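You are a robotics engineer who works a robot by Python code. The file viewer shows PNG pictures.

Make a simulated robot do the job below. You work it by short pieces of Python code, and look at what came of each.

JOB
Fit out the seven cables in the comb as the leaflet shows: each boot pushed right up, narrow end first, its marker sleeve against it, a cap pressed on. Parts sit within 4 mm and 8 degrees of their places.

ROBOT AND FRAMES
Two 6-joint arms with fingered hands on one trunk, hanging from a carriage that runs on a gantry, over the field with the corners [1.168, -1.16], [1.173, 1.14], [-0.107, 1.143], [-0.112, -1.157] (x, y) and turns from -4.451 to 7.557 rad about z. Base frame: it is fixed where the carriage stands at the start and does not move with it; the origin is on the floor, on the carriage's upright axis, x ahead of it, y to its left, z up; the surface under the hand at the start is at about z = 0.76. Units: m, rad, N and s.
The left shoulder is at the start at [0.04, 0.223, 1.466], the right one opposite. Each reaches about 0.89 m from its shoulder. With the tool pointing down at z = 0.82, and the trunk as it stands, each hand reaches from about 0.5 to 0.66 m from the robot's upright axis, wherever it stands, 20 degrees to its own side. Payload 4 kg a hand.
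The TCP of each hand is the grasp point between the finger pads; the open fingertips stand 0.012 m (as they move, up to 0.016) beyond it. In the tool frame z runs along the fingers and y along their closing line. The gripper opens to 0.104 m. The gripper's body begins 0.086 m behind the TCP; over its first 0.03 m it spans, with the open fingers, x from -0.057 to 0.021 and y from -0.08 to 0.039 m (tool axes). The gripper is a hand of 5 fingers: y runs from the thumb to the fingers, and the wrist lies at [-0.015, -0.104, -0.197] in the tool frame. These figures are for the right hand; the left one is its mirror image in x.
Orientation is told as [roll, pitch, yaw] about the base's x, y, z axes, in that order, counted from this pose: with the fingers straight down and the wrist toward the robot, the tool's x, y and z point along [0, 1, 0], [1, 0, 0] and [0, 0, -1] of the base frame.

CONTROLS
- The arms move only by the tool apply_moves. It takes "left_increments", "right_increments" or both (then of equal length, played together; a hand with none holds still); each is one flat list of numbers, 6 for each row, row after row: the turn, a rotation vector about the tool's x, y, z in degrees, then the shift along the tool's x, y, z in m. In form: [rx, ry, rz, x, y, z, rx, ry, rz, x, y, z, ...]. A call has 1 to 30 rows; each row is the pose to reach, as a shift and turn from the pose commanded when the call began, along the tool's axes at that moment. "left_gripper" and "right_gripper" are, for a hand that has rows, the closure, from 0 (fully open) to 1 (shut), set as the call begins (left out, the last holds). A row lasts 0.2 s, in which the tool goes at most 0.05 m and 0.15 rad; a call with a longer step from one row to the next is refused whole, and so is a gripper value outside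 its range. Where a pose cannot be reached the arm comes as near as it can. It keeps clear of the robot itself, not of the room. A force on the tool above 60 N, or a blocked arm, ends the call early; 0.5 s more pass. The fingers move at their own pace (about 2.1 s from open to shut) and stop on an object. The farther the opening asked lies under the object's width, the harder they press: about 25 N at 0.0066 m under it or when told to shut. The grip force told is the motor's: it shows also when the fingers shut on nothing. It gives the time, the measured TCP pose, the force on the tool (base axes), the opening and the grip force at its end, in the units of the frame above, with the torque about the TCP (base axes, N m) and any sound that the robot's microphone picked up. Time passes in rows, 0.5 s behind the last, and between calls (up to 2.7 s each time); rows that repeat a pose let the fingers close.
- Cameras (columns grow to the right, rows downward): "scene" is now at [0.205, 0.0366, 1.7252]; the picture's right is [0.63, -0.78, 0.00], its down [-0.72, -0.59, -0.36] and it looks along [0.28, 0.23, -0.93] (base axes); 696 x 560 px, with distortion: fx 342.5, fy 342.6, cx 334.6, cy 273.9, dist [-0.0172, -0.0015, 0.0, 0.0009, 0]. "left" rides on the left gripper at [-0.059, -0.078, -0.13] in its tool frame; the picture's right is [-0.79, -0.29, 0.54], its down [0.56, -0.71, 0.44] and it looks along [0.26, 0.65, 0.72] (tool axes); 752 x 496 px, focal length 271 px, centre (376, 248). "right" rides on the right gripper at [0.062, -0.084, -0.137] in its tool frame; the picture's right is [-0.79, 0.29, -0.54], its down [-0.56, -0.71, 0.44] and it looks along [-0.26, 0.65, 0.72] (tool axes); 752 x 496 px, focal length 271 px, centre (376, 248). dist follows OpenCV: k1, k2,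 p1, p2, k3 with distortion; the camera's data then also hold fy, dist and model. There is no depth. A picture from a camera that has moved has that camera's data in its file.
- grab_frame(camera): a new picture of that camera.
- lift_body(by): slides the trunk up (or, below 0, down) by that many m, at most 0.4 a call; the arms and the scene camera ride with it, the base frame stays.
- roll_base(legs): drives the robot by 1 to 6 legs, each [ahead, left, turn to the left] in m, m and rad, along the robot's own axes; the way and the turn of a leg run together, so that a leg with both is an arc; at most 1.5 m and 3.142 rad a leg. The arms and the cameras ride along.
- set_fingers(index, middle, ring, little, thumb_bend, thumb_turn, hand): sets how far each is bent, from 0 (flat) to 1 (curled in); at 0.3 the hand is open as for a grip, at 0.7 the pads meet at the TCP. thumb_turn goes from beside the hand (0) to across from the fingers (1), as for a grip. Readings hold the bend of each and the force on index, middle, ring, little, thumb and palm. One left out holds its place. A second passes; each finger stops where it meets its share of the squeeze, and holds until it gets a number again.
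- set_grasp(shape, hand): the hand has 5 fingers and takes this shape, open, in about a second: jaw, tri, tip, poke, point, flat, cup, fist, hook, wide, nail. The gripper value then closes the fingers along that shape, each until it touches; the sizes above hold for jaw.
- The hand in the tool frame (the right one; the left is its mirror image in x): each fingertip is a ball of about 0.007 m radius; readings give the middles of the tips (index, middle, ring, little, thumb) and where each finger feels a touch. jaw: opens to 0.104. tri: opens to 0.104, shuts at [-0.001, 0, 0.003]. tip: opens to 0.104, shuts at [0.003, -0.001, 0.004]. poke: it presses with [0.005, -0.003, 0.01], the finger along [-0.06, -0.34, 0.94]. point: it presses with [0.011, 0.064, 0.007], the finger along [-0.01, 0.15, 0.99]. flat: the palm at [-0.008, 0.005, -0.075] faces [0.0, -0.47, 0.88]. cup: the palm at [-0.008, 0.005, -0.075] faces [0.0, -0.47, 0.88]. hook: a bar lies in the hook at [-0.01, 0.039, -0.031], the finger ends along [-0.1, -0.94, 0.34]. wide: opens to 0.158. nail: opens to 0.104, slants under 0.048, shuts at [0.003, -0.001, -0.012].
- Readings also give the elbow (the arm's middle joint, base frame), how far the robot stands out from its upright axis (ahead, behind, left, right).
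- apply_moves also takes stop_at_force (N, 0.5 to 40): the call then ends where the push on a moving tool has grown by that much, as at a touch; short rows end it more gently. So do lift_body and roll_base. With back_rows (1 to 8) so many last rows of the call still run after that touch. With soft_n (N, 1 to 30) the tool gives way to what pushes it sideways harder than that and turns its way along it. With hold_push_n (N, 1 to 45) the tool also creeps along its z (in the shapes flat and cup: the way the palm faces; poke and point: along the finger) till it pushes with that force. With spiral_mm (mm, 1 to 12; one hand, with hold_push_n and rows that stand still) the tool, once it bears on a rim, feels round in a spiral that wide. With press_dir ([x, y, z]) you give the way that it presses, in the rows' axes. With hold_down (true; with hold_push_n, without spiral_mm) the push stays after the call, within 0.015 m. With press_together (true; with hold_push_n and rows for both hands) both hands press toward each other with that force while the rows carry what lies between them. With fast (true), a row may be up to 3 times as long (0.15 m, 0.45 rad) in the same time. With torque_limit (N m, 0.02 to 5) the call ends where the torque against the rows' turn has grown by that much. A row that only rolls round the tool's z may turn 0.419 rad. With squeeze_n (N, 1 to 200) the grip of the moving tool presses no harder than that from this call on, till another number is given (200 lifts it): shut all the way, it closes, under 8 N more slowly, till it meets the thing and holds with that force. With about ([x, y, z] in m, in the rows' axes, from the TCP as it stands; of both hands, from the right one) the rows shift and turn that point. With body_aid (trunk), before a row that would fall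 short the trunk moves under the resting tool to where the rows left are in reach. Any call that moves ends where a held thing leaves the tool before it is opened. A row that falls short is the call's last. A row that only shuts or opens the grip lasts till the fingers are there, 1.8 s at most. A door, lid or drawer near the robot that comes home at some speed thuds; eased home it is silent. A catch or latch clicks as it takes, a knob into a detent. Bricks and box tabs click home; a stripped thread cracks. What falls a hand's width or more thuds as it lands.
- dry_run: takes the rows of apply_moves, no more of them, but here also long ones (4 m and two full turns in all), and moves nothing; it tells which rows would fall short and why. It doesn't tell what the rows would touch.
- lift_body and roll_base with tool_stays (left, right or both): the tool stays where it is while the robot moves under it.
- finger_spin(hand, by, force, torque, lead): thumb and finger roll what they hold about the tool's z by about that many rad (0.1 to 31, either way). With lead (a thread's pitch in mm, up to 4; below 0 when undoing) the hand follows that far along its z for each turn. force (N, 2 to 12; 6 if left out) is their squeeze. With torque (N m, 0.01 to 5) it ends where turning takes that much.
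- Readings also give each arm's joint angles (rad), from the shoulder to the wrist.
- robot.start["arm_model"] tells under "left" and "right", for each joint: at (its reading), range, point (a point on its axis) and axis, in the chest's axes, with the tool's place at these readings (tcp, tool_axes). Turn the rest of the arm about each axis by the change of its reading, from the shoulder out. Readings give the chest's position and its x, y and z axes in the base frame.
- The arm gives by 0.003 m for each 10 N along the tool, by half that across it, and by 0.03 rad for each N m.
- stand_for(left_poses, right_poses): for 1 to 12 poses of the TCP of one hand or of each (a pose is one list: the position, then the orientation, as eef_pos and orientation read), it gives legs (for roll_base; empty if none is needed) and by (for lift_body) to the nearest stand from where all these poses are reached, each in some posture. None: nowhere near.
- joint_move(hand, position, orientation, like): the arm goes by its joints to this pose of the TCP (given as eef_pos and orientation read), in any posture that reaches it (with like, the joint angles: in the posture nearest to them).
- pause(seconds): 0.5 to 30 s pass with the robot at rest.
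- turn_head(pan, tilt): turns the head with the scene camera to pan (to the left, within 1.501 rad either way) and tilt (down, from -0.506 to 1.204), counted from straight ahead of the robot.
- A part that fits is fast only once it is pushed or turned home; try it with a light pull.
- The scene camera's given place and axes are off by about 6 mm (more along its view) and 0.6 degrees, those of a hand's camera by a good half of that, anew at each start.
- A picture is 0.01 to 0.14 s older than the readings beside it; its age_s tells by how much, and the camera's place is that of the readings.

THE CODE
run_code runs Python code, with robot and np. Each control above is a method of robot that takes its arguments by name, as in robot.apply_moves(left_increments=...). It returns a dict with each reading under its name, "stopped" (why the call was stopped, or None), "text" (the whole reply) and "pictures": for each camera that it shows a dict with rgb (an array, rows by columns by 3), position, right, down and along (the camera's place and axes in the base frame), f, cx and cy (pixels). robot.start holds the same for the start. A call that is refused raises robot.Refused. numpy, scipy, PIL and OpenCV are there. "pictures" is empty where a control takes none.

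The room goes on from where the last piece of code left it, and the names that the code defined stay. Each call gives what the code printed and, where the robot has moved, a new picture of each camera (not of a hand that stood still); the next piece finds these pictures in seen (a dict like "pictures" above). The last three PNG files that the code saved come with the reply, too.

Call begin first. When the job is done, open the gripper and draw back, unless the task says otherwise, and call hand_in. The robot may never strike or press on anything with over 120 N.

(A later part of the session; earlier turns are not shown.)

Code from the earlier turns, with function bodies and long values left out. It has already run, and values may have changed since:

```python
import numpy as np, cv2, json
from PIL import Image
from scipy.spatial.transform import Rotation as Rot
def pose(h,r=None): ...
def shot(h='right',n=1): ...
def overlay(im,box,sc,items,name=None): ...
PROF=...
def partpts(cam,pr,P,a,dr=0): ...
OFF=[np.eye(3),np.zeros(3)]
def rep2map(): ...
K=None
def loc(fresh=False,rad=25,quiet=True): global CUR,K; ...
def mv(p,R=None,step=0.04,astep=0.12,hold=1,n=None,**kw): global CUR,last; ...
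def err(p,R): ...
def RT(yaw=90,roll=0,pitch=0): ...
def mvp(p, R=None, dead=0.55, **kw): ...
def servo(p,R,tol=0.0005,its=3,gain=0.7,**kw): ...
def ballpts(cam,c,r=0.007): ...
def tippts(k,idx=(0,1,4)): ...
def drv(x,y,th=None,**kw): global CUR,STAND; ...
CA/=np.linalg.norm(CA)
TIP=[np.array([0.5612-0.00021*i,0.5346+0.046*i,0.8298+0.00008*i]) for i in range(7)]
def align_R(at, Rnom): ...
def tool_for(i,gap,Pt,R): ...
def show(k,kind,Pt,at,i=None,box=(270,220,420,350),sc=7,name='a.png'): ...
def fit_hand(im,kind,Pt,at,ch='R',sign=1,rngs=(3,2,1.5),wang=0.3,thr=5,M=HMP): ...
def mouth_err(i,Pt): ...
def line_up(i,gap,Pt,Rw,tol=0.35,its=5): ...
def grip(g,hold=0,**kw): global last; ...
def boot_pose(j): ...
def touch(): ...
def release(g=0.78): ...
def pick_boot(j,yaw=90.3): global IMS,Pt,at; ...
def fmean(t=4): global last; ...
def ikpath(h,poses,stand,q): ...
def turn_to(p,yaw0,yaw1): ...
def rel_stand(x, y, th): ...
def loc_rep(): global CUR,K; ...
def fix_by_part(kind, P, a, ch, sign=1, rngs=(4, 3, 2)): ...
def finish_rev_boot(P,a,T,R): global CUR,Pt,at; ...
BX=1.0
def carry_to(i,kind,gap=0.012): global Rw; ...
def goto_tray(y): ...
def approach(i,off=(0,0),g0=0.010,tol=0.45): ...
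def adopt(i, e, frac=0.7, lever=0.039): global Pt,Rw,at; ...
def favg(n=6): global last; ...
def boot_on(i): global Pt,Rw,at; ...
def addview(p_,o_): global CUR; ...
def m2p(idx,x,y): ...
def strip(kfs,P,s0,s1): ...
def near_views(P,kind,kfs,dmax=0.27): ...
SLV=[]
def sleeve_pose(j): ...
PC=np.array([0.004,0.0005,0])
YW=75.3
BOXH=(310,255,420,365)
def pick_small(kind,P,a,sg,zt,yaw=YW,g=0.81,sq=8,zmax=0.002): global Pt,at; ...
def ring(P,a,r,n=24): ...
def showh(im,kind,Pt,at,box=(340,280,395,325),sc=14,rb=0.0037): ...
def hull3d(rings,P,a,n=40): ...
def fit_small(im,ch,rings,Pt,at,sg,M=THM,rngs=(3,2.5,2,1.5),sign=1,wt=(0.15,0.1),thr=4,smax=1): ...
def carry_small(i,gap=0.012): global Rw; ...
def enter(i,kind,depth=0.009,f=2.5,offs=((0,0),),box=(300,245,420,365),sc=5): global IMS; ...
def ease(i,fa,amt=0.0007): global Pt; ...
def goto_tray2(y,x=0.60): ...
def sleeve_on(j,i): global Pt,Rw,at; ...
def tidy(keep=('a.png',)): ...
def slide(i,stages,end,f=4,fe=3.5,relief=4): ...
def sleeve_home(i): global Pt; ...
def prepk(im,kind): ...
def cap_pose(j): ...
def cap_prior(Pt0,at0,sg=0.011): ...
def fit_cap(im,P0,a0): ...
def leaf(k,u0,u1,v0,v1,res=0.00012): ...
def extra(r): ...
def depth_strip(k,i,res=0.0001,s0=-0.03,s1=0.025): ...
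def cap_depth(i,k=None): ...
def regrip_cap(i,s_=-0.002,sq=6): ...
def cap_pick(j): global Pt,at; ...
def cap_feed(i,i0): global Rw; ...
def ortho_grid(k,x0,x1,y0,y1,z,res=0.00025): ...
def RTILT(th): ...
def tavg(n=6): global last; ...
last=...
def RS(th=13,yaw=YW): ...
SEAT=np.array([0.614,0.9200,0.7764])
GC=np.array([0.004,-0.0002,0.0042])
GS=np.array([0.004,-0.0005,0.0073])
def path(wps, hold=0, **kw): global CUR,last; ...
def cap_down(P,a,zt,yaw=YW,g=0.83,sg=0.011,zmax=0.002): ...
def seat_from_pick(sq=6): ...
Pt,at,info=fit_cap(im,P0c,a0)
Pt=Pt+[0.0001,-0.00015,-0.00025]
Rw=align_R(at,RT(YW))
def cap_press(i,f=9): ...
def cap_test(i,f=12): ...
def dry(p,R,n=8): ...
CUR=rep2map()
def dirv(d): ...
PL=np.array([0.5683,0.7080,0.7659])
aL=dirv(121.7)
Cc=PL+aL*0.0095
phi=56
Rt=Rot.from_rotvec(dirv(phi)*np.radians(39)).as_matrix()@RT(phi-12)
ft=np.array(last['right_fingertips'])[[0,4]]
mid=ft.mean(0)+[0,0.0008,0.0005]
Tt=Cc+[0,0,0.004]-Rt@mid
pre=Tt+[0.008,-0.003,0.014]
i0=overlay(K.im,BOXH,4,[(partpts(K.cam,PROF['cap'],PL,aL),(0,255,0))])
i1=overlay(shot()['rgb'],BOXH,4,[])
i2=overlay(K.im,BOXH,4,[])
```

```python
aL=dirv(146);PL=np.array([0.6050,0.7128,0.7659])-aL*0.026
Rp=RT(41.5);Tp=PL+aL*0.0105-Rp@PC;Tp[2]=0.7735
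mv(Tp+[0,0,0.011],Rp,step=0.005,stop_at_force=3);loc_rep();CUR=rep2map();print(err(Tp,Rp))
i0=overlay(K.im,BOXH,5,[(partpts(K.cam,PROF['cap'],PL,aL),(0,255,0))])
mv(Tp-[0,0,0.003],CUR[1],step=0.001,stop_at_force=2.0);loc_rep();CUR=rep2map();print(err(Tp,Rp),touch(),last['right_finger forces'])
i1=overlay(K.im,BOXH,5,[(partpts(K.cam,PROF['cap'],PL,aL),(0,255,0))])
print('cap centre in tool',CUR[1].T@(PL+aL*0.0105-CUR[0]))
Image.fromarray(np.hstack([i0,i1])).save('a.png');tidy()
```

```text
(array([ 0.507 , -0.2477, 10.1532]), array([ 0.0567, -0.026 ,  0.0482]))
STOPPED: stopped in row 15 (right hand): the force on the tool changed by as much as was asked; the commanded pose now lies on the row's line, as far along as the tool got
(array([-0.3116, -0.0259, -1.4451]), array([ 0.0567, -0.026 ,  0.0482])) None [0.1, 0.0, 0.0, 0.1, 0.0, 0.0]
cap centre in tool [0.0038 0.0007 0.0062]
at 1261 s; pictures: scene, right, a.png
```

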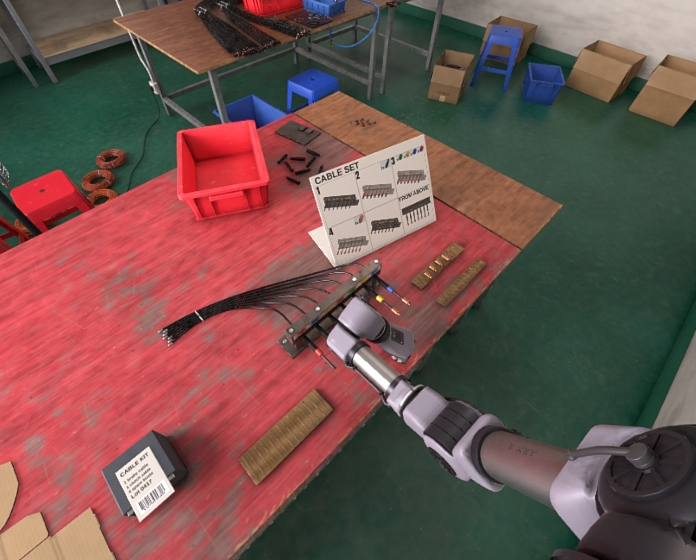

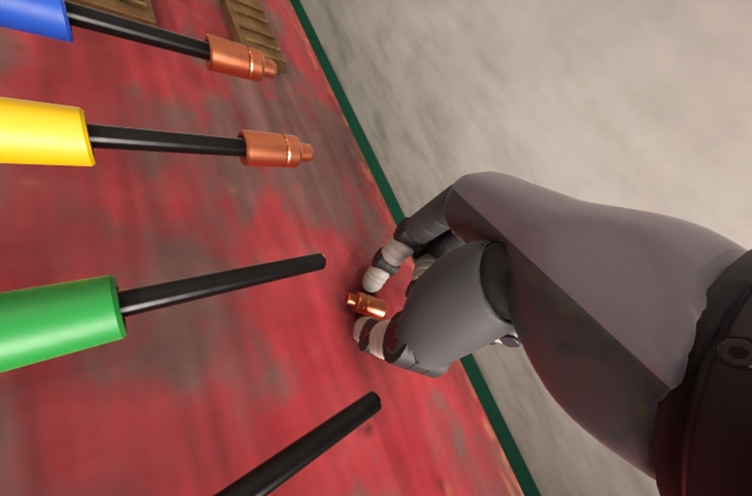

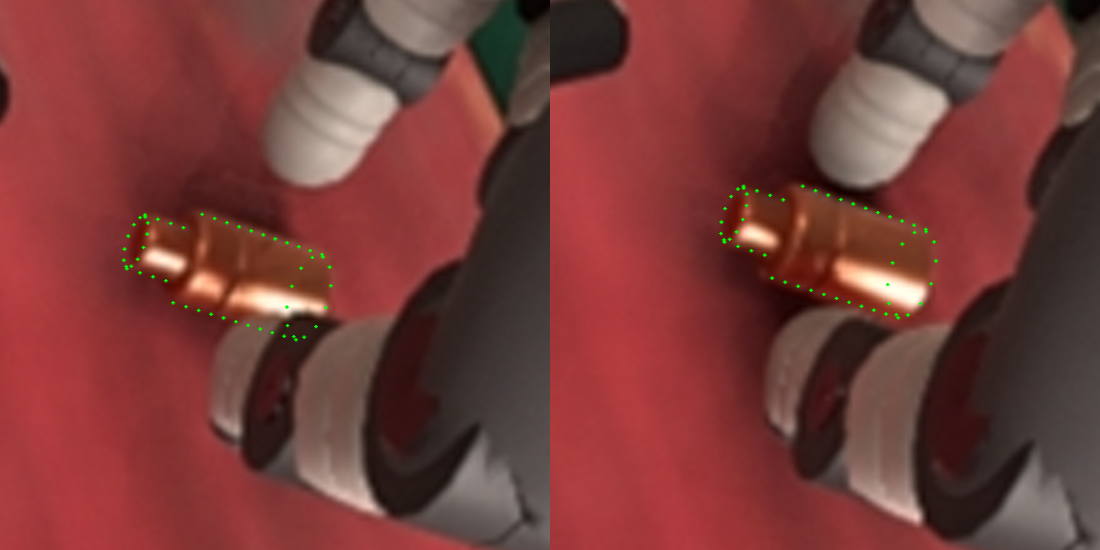

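```python
def seat_here(rev=False):
    R=RS();T1=SEAT-R@GS;T=SEAT-R@GC;sgn=-1 if rev else 1
    ov=lambda:overlay(K.im,BOXH,4,[(partpts(K.cam,PROF['cap'],SEAT-sgn*CA*0.0105,sgn*CA),(0,255,0))])
    ab=T1+[0,0,0.013];n=max(3,int(np.ceil(np.linalg.norm(ab-CUR[0])/0.02)))
    path([(ab,R,n),(T1+[0,0,0.004],R,2)],hold=1);w1=last['right_gripper_width'];t1=touch()
    loc();print('w',w1,t1,err(T1,R),K.n);ims=[ov()]
    assert w1>0.004,'lost'
    mvp(T1-[0,0,0.0008],R,step=0.0012,stop_at_force=2.5);print('set',last['right_gripper_width'],touch(),last['right_ft_force'])
    grip(0.87,hold=1);loc();print('open',err(T1,R)[0],last['right_gripper_width'],last['right_finger forces']);ims.append(ov())
    mvp(T+[0,0,0.0004],R,step=0.001,stop_at_force=2.0);loc();print('low',err(T,R)[0],last['right_finger forces'],touch());ims.append(ov())
    Image.fromarray(np.hstack(ims)).save('a.png')
grip(1.0,hold=3,squeeze_n=6);print(last['right_gripper_width'],touch());assert last['right_gripper_width']>0.005
pa=CUR[0].copy()
path([(pa+[0,0,0.012],CUR[1],3),(np.array([0.618,pa[1],0.795]),RT(YW),6)]);print(last['right_gripper_width'],touch());assert last['right_gripper_width']>0.005
drv(BX,0.47);loc();print(CUR[0],K.n,last['right_gripper_width'],touch());assert last['right_gripper_width']>0.004
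seat_here(True);tidy()
```

```text
0.0064 [[0.005, 0.0036, 0.0054], None, None, None, [0.0007, -0.0071, 0.0048]]
0.0064 [[0.0049, 0.0043, 0.0048], None, None, None, [0.0013, -0.0061, 0.0047]]
[0.621  0.8973 0.7962] 101 0.0064 [[0.005, 0.0041, 0.0041], None, None, None, [0.0019, -0.0077, 0.0047]]
w 0.0064 [[0.0047, 0.0041, 0.0048], None, None, None, [0.0018, -0.007, 0.005]] (array([ 0.2539, -0.2891,  4.5162]), array([-0.297 ,  0.0615,  0.0162])) 102
STOPPED: stopped in row 6 (right hand): the force on the tool changed by as much as was asked; the commanded pose now lies on the row's line, as far along as the tool got
set 0.006 [[0.0048, 0.0039, 0.0044], None, None, None, [0.0025, -0.0066, 0.0047]] [0.3, -1.4, 1.9]
open [-0.3955 -0.2729  0.4714] 0.0138 [0.1, 0.0, 0.1, 0.0, 0.0, 0.0]
low [-0.2441 -0.4155  0.8245] [0.1, 0.0, 0.1, 0.0, 0.0, 0.0] None
at 1273 s; pictures: scene, right, left, a.png
```

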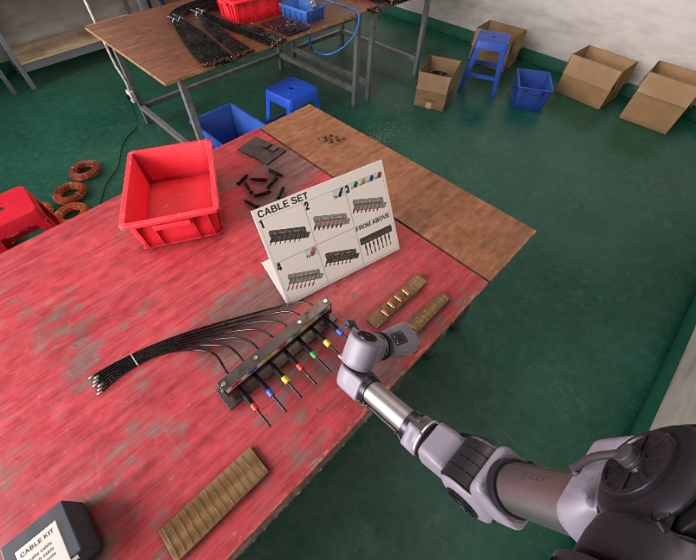

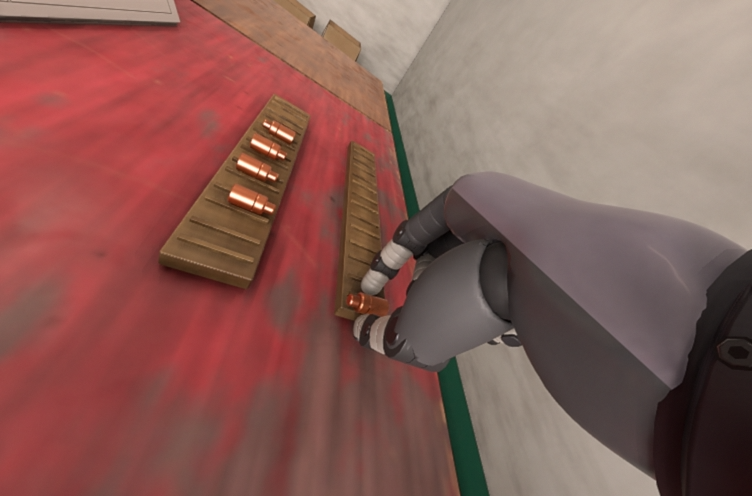

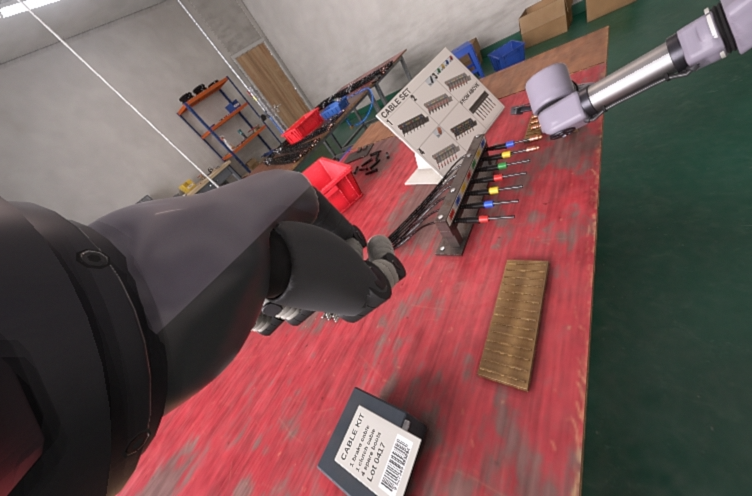

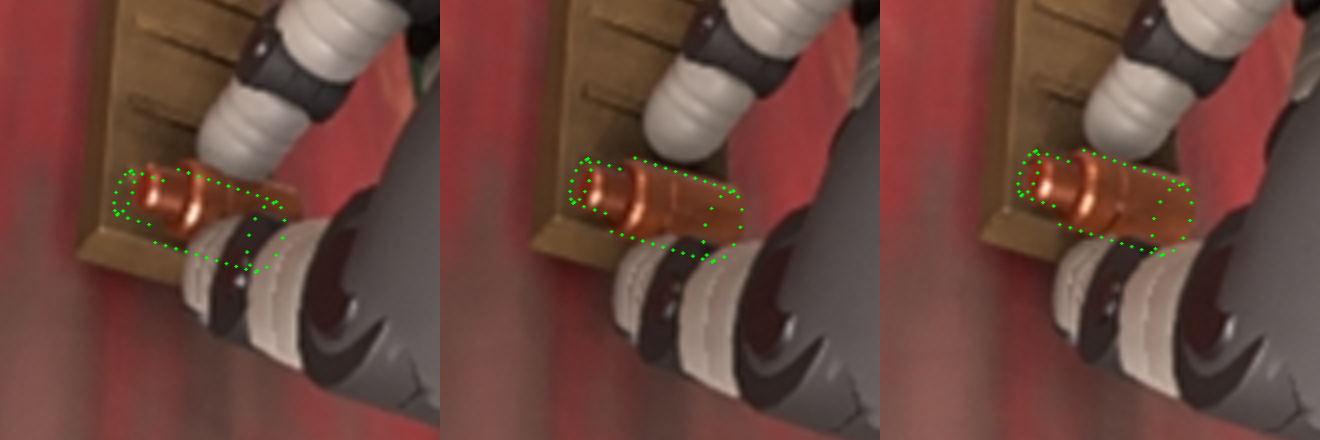

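```python
def seat_close():
    R=RS();T=SEAT-R@GC
    if CUR[0][2]>T[2]+0.0003: mvp(T-[0,0,0.0003],R,step=0.001,stop_at_force=2.0);loc();print('low',err(T,R)[0])
    grip(1.0,hold=4,squeeze_n=6);print(last['right_gripper_width'],touch(),last['right_finger forces'])
    path([(CUR[0]+[0,0,0.005],CUR[1],2),(np.array([0.6175,0.934,0.795]),RT(YW),4)],hold=1);loc();print(tavg(3))
seat_close()
print([np.round(s['P'],4) for s in SLV] if isinstance(SLV,list) else SLV)
Image.fromarray(overlay(K.im,(340,275,400,325),10,[])).save('a.png');tidy()
mv([0.612,0.96,0.83],step=0.02)
drv(1.015,0.55);loc();mv([0.612,0.97,0.83],RT(YW),step=0.02);loc();print(CUR[0],K.n,last['right_gripper_width'],touch())
rows=[]
for y_ in np.linspace(YW,255,13)[1:]:
    rows.append(np.r_[np.degrees(Rot.from_matrix(CUR[1].T@RT(y_)).as_rotvec()),0,0,0])
print(np.round(rows[-1],1));print(robot.dry_run(right_increments=[float(v) for r in rows for v in r])['text'][:500])
```

```text
low [-0.2996  0.7581 -0.4179]
0.0067 [[0.0052, 0.0064, 0.0048], None, None, None, [0.0011, -0.0063, 0.0019]] [6.4, 0.1, 0.1, 0.0, 5.2, 0.1]
(array([ 5.2,  5. ,  2.8,  2. , -5.8,  1.8]), np.float64(5.9), [5.6, 0.1, 0.1, 0.1, 5.4, 0.0], array([  5.9,   8.7,   3.8,   0.2, -12.2,   3.1]))
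[array([0.5995, 0.9337, 0.7773]), array([0.6052, 0.967 , 0.7768]), array([0.6045, 1.0004, 0.7773]), array([0.6045, 1.0332, 0.7776]), array([0.6048, 1.0663, 0.7762]), array([0.6044, 1.0993, 0.7776]), array([0.6041, 1.1325, 0.7777])]
[0.6105 0.9715 0.83  ] 215 0.0059 [[0.0049, 0.0052, 0.0028], None, None, None, [0.0017, -0.007, 0.0017]]
[   0.3    0.3 -179.6    0.     0.     0. ]
every row is in reach
right fingertips at the last pose, as now bent (base frame): [[0.619, 0.96, 0.825], [0.606, 0.976, 0.888], [0.59, 0.981, 0.894], [0.575, 0.988, 0.9], [0.618, 0.982, 0.826]]
at 1283 s; pictures: scene, right, left, a.png
```

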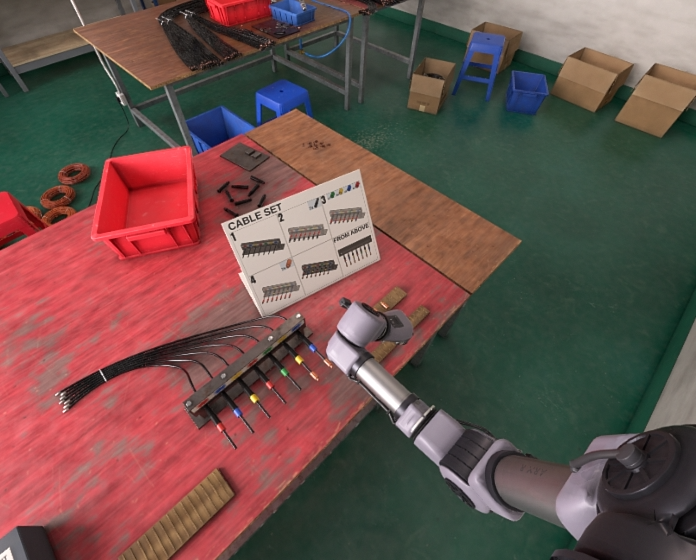

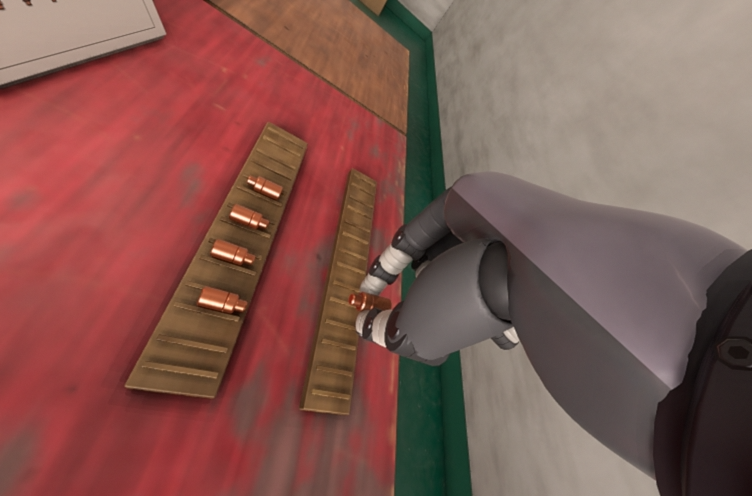

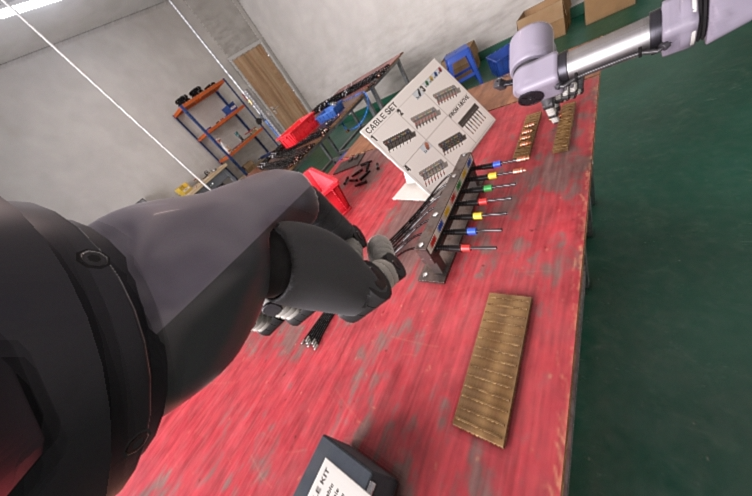

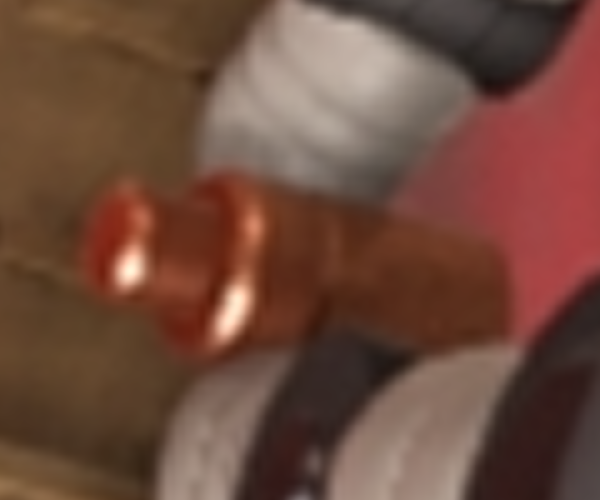

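```python
OFF_A=[OFF[0].copy(),OFF[1].copy()];print(np.degrees(Rot.from_matrix(OFF[0]).as_rotvec()),CUR[0]-pose('right')[0])
loc();KA0=K
oA=ortho_grid(K,0.585,0.645,0.91,1.02,0.7715,res=0.00015)
turn_to(np.array([0.612,0.97,0.83]),YW,255);print(last['right_gripper_width'],touch())
Rq=RT(255);Tq=np.array([0.614,0.967,0.7764])-Rq@GC;print(Tq)
mv([Tq[0],Tq[1],0.805],Rq,step=0.01,stop_at_force=4);loc_rep();CUR=rep2map()
oB=ortho_grid(K,0.585,0.645,0.91,1.02,0.7715,res=0.00015)
Image.fromarray(np.hstack([oA,oB])).save('a.png');tidy()
```

```text
[0.0221 0.0629 0.0282] [-0.0024  0.0004  0.0007]
0.006 [[0.0051, 0.004, 0.0032], None, None, None, [0.001, -0.0064, 0.0017]]
[0.6101 0.9678 0.7806]
at 1292 s; pictures: scene, right, a.png
```

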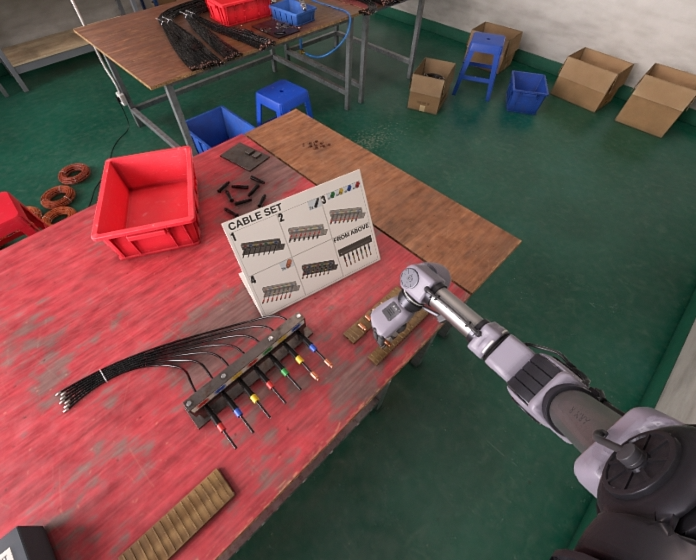

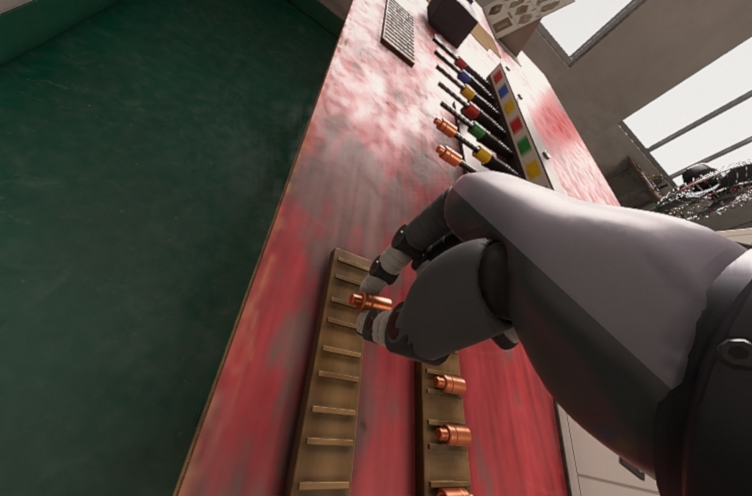

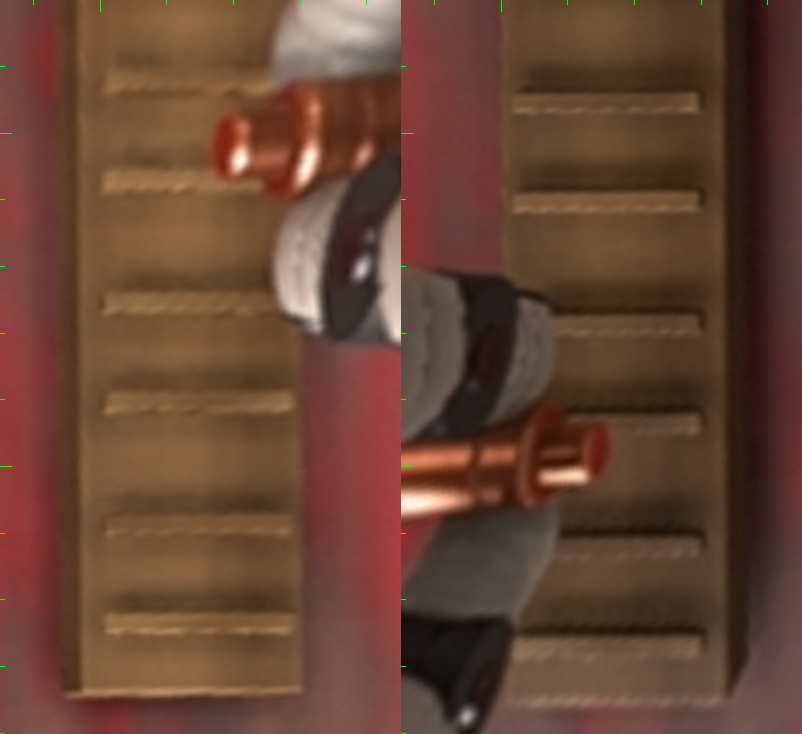

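```python
def lay_back(Tq):
    global CUR
    Rq=RT(255)
    mv(Tq+[0,0,0.010],Rq,step=0.005,stop_at_force=3);mv(Tq-[0,0,0.001],Rq,step=0.001,stop_at_force=2.0);CUR=rep2map();print(err(Tq,Rq)[0],last['right_gripper_width'],touch())
    assert CUR[0][2]<Tq[2]+0.006
    grip(0.86,hold=2);loc_rep();i0=overlay(K.im,BOXH,5,[])
    mv(CUR[0]+[0,0,0.016],step=0.003,hold=0,right_gripper=0.83);mv([0.612,0.97,0.83],Rq,step=0.02);loc_rep();i1=overlay(K.im,(290,280,400,390),5,[])
    Image.fromarray(np.hstack([i0,i1])).save('b.png')
    turn_to(np.array([0.612,0.97,0.83]),255,YW);loc();print(CUR[0],K.n)
Tq=Tq+[0.001,-0.003,0];lay_back(Tq)
mv([0.635,0.97,0.825],RT(YW),step=0.02);loc();K.im=shot(n=3)['rgb']
Image.fromarray(ortho_grid(K,0.58,0.65,0.94,1.0,0.7764,res=0.0001)).save('a.png');tidy(('a.png','b.png'))
```

```text
STOPPED: stopped in row 10 (right hand): the force on the tool changed by as much as was asked; the commanded pose now lies on the row's line, as far along as the tool got
[ 0.3269 -0.7867  2.8169] 0.0069 [[0.0051, 0.0048, 0.0029], None, None, None, [0.0021, -0.0074, 0.0022]]
[0.6114 0.9691 0.8301] 184
at 1307 s; pictures: scene, right, b.png, a.png
```

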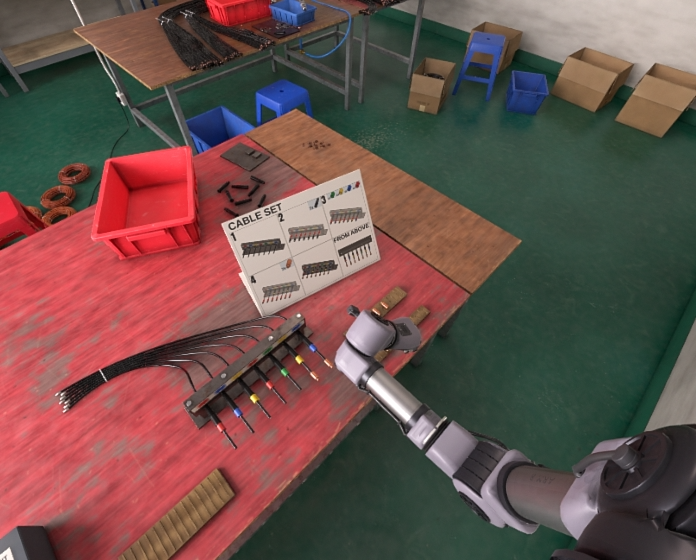

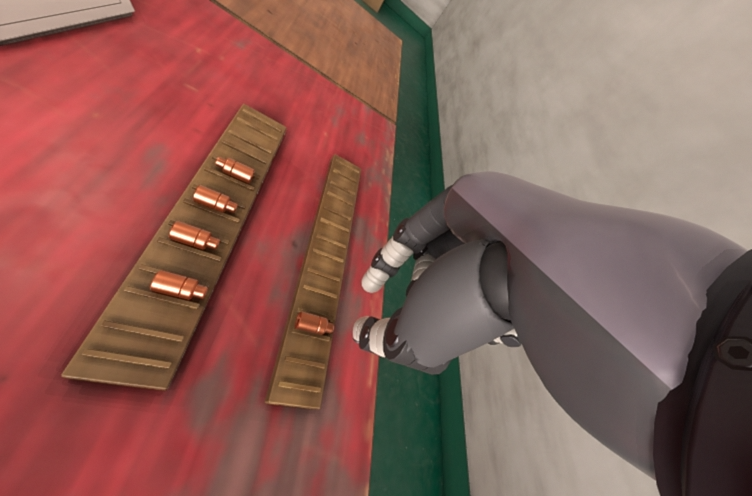

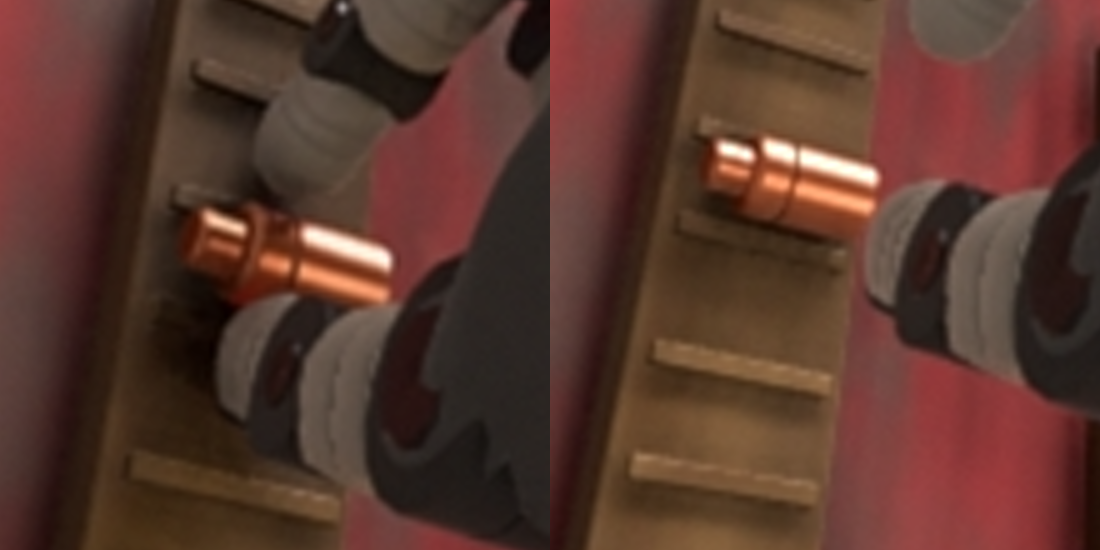

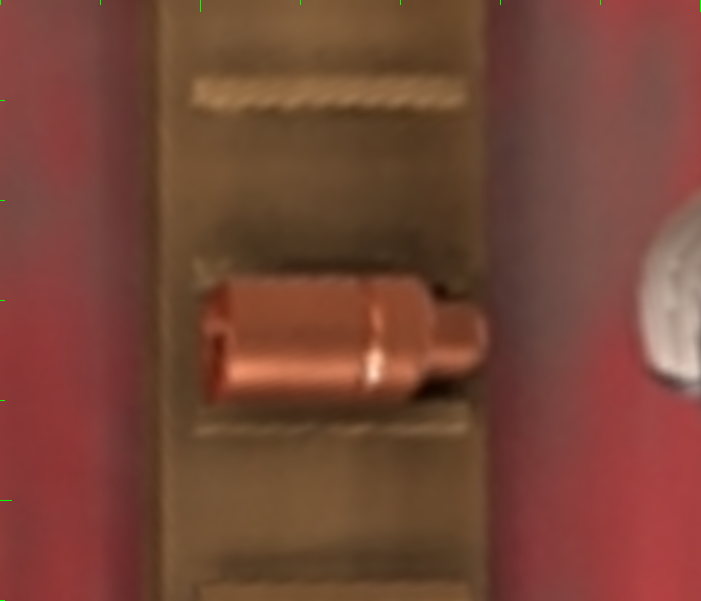

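```python
def pick_seat(P,a,zt):
    cap_down(P,a,zt)
    grip(1.0,hold=3,squeeze_n=6);print('picked',last['right_gripper_width'],touch());assert last['right_gripper_width']>0.004
    p=CUR[0].copy();path([(np.array([p[0],p[1],0.798]),CUR[1],3)])
    seat_here()
def cap_measure():
    global Pt,at,I0
    im=shot(n=4)['rgb'];tv=tavg(4)[0]/1e3;mid=(tv[:3]+tv[3:])/2
    a0=np.array([-0.95,0.31,0.02]);a0/=np.linalg.norm(a0);G0=np.array([0.004,0.0,mid[2]+0.0006]);P0c=G0-a0*0.010
    Pt,at,info=fit_cap(im,P0c,a0);Pt,at,info2=fit_cap(im,Pt,at)
    G=Pt+at*((0.004-Pt[0])/at[0]);print('touch mid',mid,'fit',Pt,at,'G',G,info,info2)
    I0=showh(im,'cap',Pt,at,box=(340,275,400,325),sc=9);Image.fromarray(I0).save('c.png')
mv([0.62,0.99,0.83],step=0.02);drv(BX,0.47+0.02);loc()
pick_seat(np.array([0.6017,0.9661,0.7764]),CA.copy(),0.7833)
seat_close();cap_measure()
```

```text
above (array([-0.2202, -0.2972,  0.4013]), array([0.0078, 0.3455, 0.1374])) 0.0166 125
STOPPED: stopped in row 12 (right hand): the force on the tool changed by as much as was asked; the commanded pose now lies on the row's line, as far along as the tool got
down [0.1824 0.8102 0.1084] [0.2, 0.0, 0.1, 0.0, 0.3, 0.1] [None, None, None, None, [0.0028, -0.0203, 0.0121]]
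picked 0.0054 [[0.005, 0.005, 0.0066], None, None, None, [0.0013, -0.0057, 0.0046]]
w 0.0047 [[0.0047, 0.0051, 0.0062], None, None, None, [0.0015, -0.0061, 0.0055]] (array([ 0.9284, -1.475 ,  4.688 ]), array([-0.0344,  0.3335, -0.1692])) 91
STOPPED: stopped in row 6 (right hand): the force on the tool changed by as much as was asked; the commanded pose now lies on the row's line, as far along as the tool got
set 0.005 [[0.0049, 0.0052, 0.0055], None, None, None, [0.001, -0.0069, 0.0054]] [0.9, -0.1, 1.2]
open [-1.2269  0.4017  0.989 ] 0.0126 [0.2, 0.0, 0.0, 0.0, 0.0, 0.0]
low [-0.4079 -0.7495  0.2005] [0.1, 0.0, 0.0, 0.1, 0.1, 0.0] None
0.0043 [[0.0056, 0.004, 0.0048], None, None, None, [0.0018, -0.0059, 0.0019]] [7.2, 0.1, 0.0, 0.0, 6.0, 0.1]
(array([ 4.8,  5.1,  4.1,  0.7, -7. ,  3.1]), np.float64(4.3), [6.2, 0.0, 0.0, 0.0, 6.2, 0.1], array([  5.8,   9.8,   4.8,  -0.9, -11.9,   3.1]))
touch mid [ 0.003  -0.0014  0.0036] fit [ 0.0143 -0.004   0.0039] [-0.9269  0.3747  0.022 ] G [0.004  0.0002 0.0042] (array([-0.1 , -1.01, -2.83, -0.89, -0.04,  0.14]), 45) (array([-0.09, -0.03, -0.76, -0.77, -0.05,  0.14]), 45)
at 1330 s; pictures: scene, right, left, b.png, a.png, c.png
```

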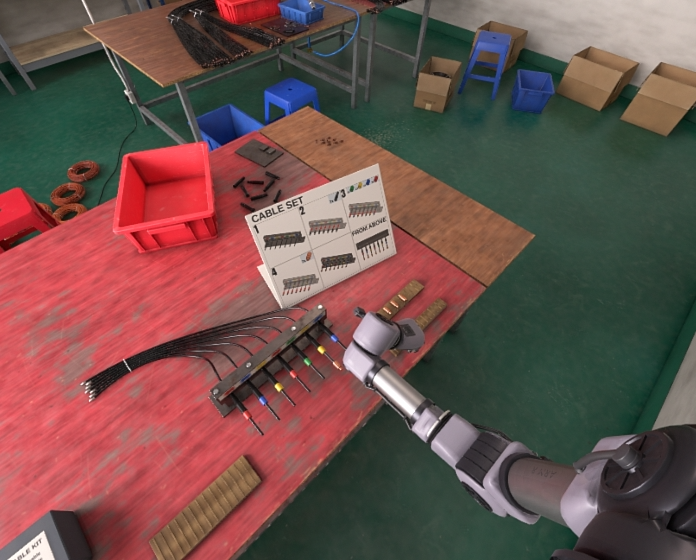

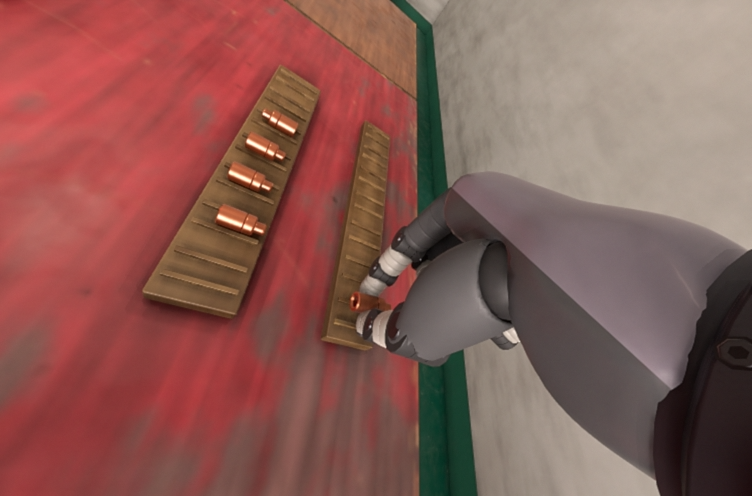

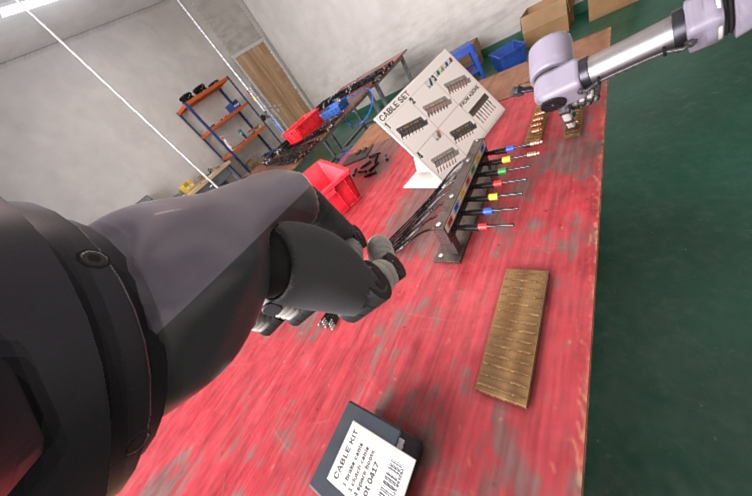

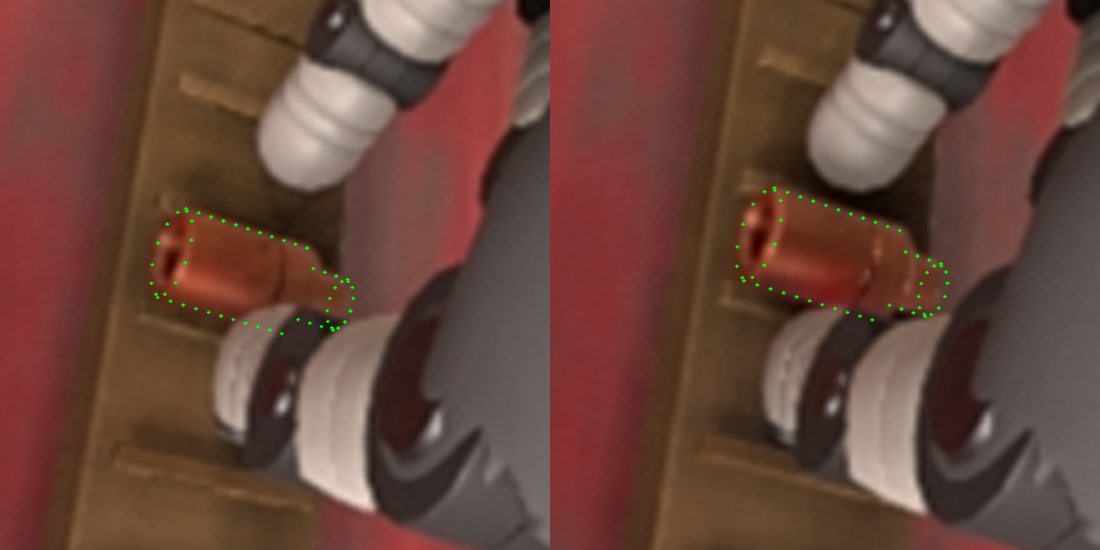

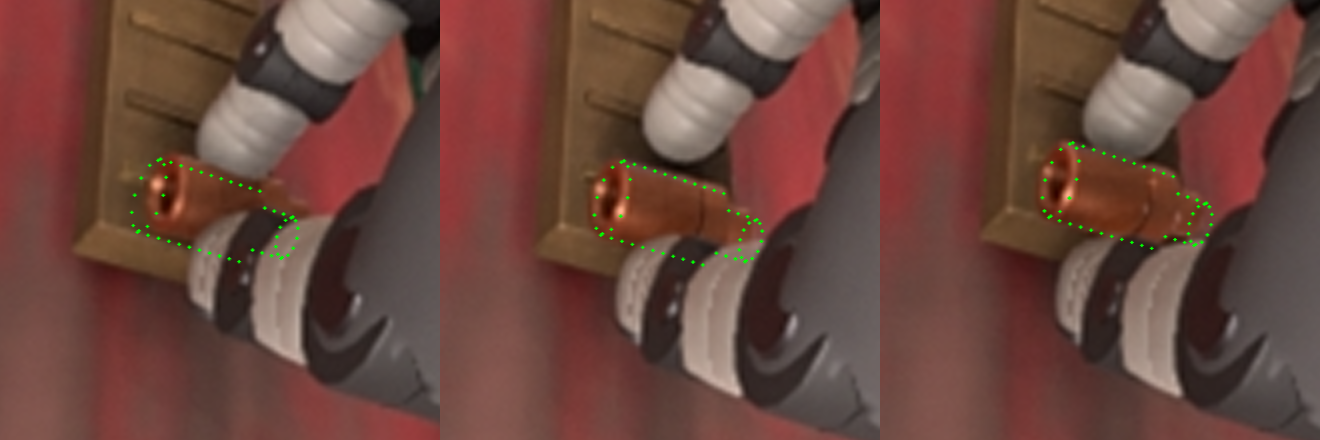

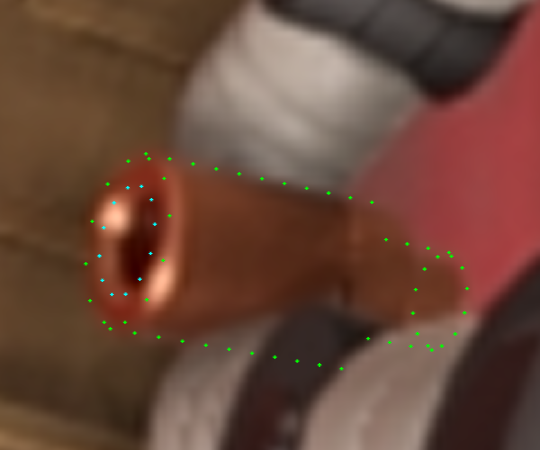

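```python
def cap_start(i):
    global Rw
    carry_small(i);print(tavg(3))
    Image.fromarray(np.hstack([I0,showh(shot(n=2)['rgb'],'cap',Pt,at,box=(340,275,400,325),sc=9)])).save('c.png')
    Rw=align_R(at,RT(YW))
    ok=enter(i,'cap',depth=0.008,f=3,offs=((0,0),),sc=5);print(ok,last['right_gripper_width'],touch());return ok
Pt=Pt+[0.0001,-0.00015,-0.00025]
ok=cap_start(4);tidy(('a.png','c.png'))
```

```text
(array([ 5. ,  5. ,  4.2,  1. , -6.2,  3.2]), np.float64(4.3), [6.2, 0.0, 0.1, 0.0, 6.4, 0.0], array([  5.8,   9.8,   4.8,  -1.9, -11.5,   2.4]))
off (0, 0) lined [ 2.6253  0.1375 -0.0311] in [-8.6685  0.0376 -0.2352] [-0.3, -0.2, 0.0]
True 0.0043 [[0.005, 0.0054, 0.0027], None, None, None, [0.001, -0.0059, 0.0027]]
at 1343 s; pictures: scene, right, left, c.png, a.png
```

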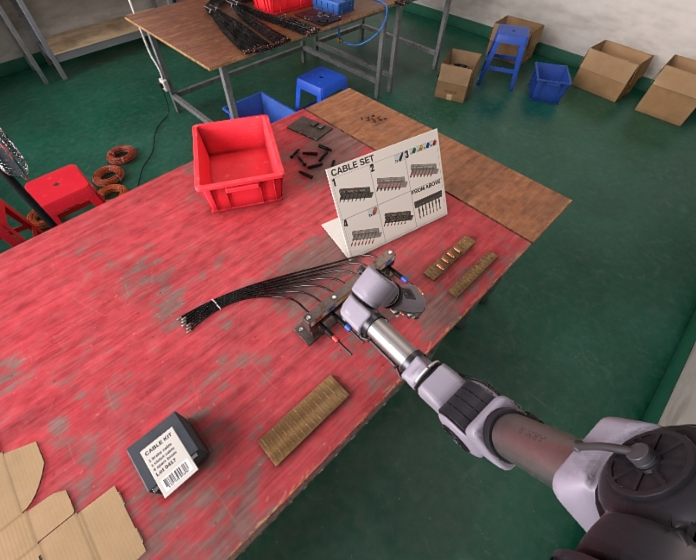

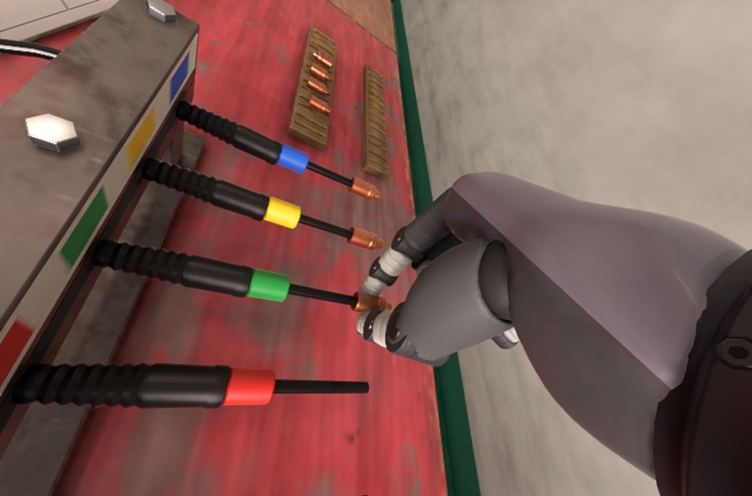

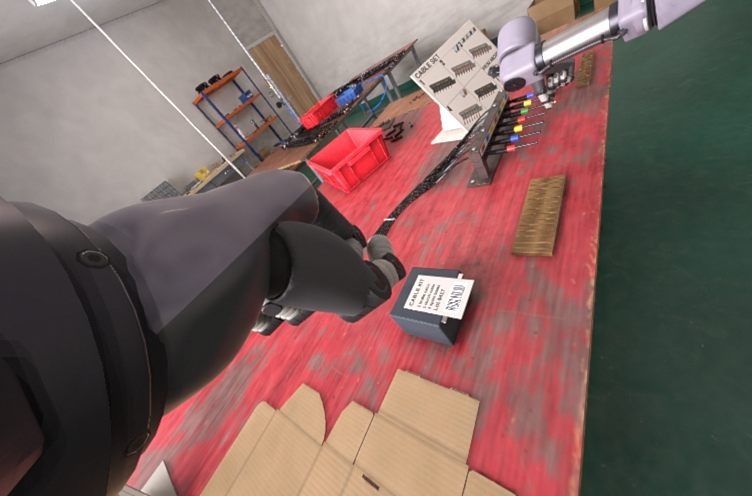

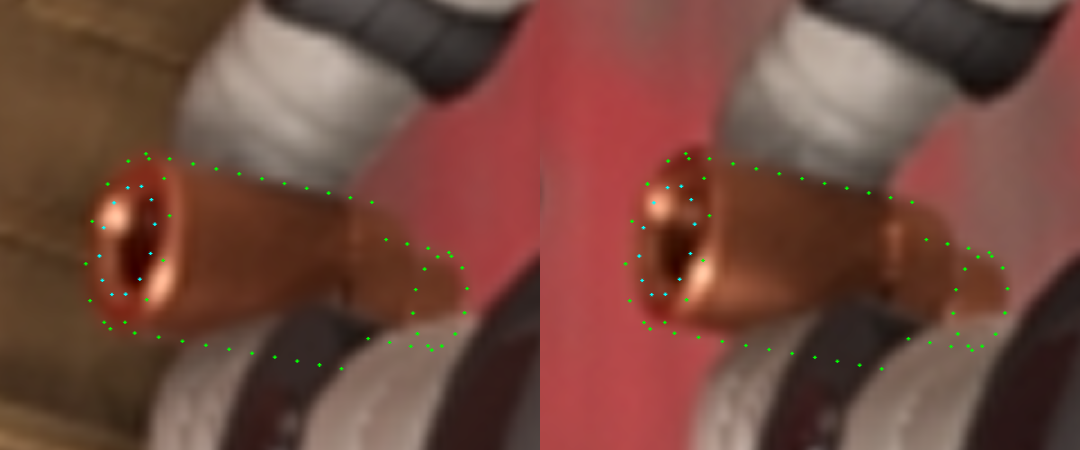

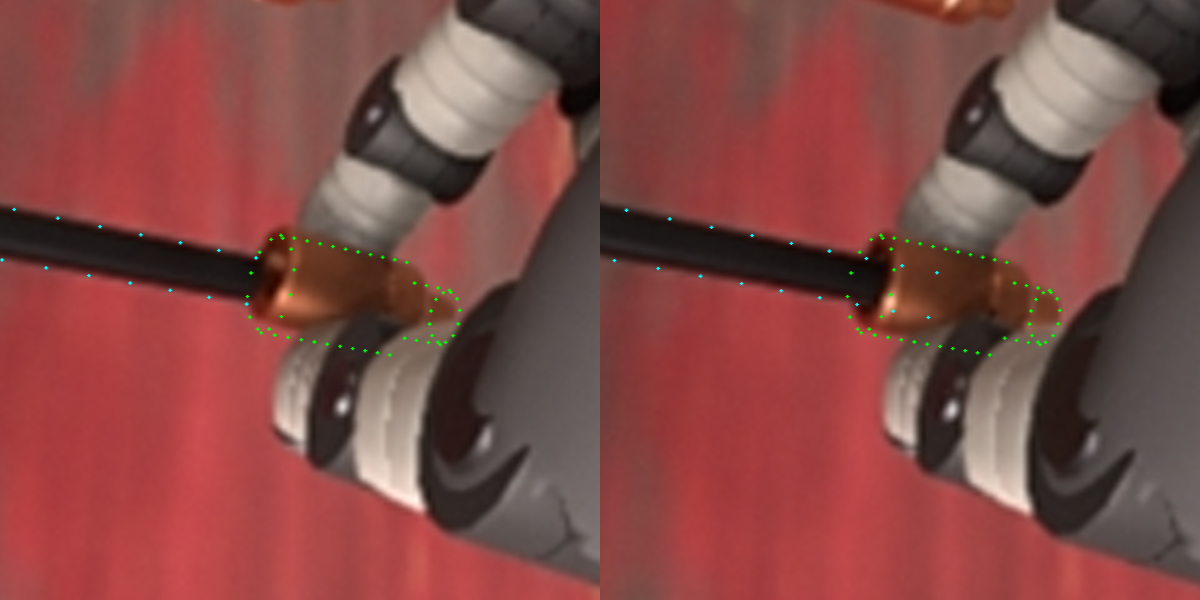

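```python
def step_ax(d,n=2,hold=2,**kw):
    # commanded step along the cable (negative: toward the comb)
    global last
    v=CUR[1].T@(CA*d);rows=[[0,0,0]+list(v*(j+1)/n) for j in range(n)];rows+=[rows[-1]]*hold
    last=robot.apply_moves(right_increments=[float(x) for r in rows for x in r],**kw)
    return np.array(last.get('right_mean force') or last['right_ft_force'])
def cap_press(i,fmax=11,log=True):
    grip(1.0,hold=3,squeeze_n=18);print('sq',last['right_gripper_width'],last['right_finger forces'],touch())
    loc();out=[]
    for t_ in range(16):
        f=step_ax(-0.0015,stop_at_force=8);loc();out.append((round(mouth_err(i,Pt)[0],1),round(cap_depth(i),1),round(f[0],1)))
        if f[0]>fmax: break
    print('press',[tuple(float(x) for x in o) for o in out],f,extra(last).keys());ims=[depth_strip(K,i)];out=[]
    for t_ in range(12):
        f=step_ax(0.002 if f[0]>3 else 0.001);loc();out.append((round(mouth_err(i,Pt)[0],1),round(cap_depth(i),1),round(f[0],1)))
        if f[0]<-2.0 or cap_depth(i)>-11.5: break
    print('pull',[tuple(float(x) for x in o) for o in out]);ims.append(depth_strip(K,i));held=f[0]<-2.0
    for t_ in range(10):
        f=step_ax(-0.003 if f[0]<4 else -0.0015,stop_at_force=8)
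        if f[0]>fmax-3: break
    print('again',f)
    for t_ in range(6):
        f=step_ax(0.002)
        if f[0]<1.8: break
    loc();release();loc();print('held',held,'final depth',round(cap_depth(i),1));ims.append(depth_strip(K,i))
    Image.fromarray(np.vstack(ims)).save('b.png')
cap_press(4);tidy(('b.png',))
```

```text
sq 0.0033 [19.2, 0.0, 0.1, 0.0, 18.2, 0.0] [[0.0052, 0.0045, 0.0034], None, None, None, [0.0005, -0.0061, 0.0018]]
press [(-9.5, -8.1, 0.5), (-10.1, -9.0, 2.6), (-12.0, -11.9, 1.1), (-13.5, -13.1, 2.1), (-14.1, -13.0, 4.4), (-14.7, -13.0, 6.2), (-15.0, -12.9, 7.3), (-15.5, -12.8, 8.8), (-16.4, -12.5, 9.9), (-17.7, -13.2, 10.4), (-18.9, -12.5, 8.8), (-19.8, -12.5, 9.4), (-20.3, -12.5, 10.3), (-22.4, -12.5, 9.6), (-23.7, -12.1, 9.0), (-24.6, -12.5, 10.1)] [ 10.13   1.28 -11.25] dict_keys(['left_mean force', 'right_mean force'])
pull [(-24.1, -12.2, 6.7), (-23.7, -12.2, 5.9), (-23.1, -12.2, 3.4), (-22.6, -12.4, 0.5), (-22.5, -12.4, 0.3), (-22.9, -12.5, -2.7)]
again [  8.85   0.49 -12.32]
 open 0.0221 [0.0, 0.1, 0.0, 0.0, 0.0, 0.1]
held True final depth -12.8
at 1384 s; pictures: scene, right, b.png
```

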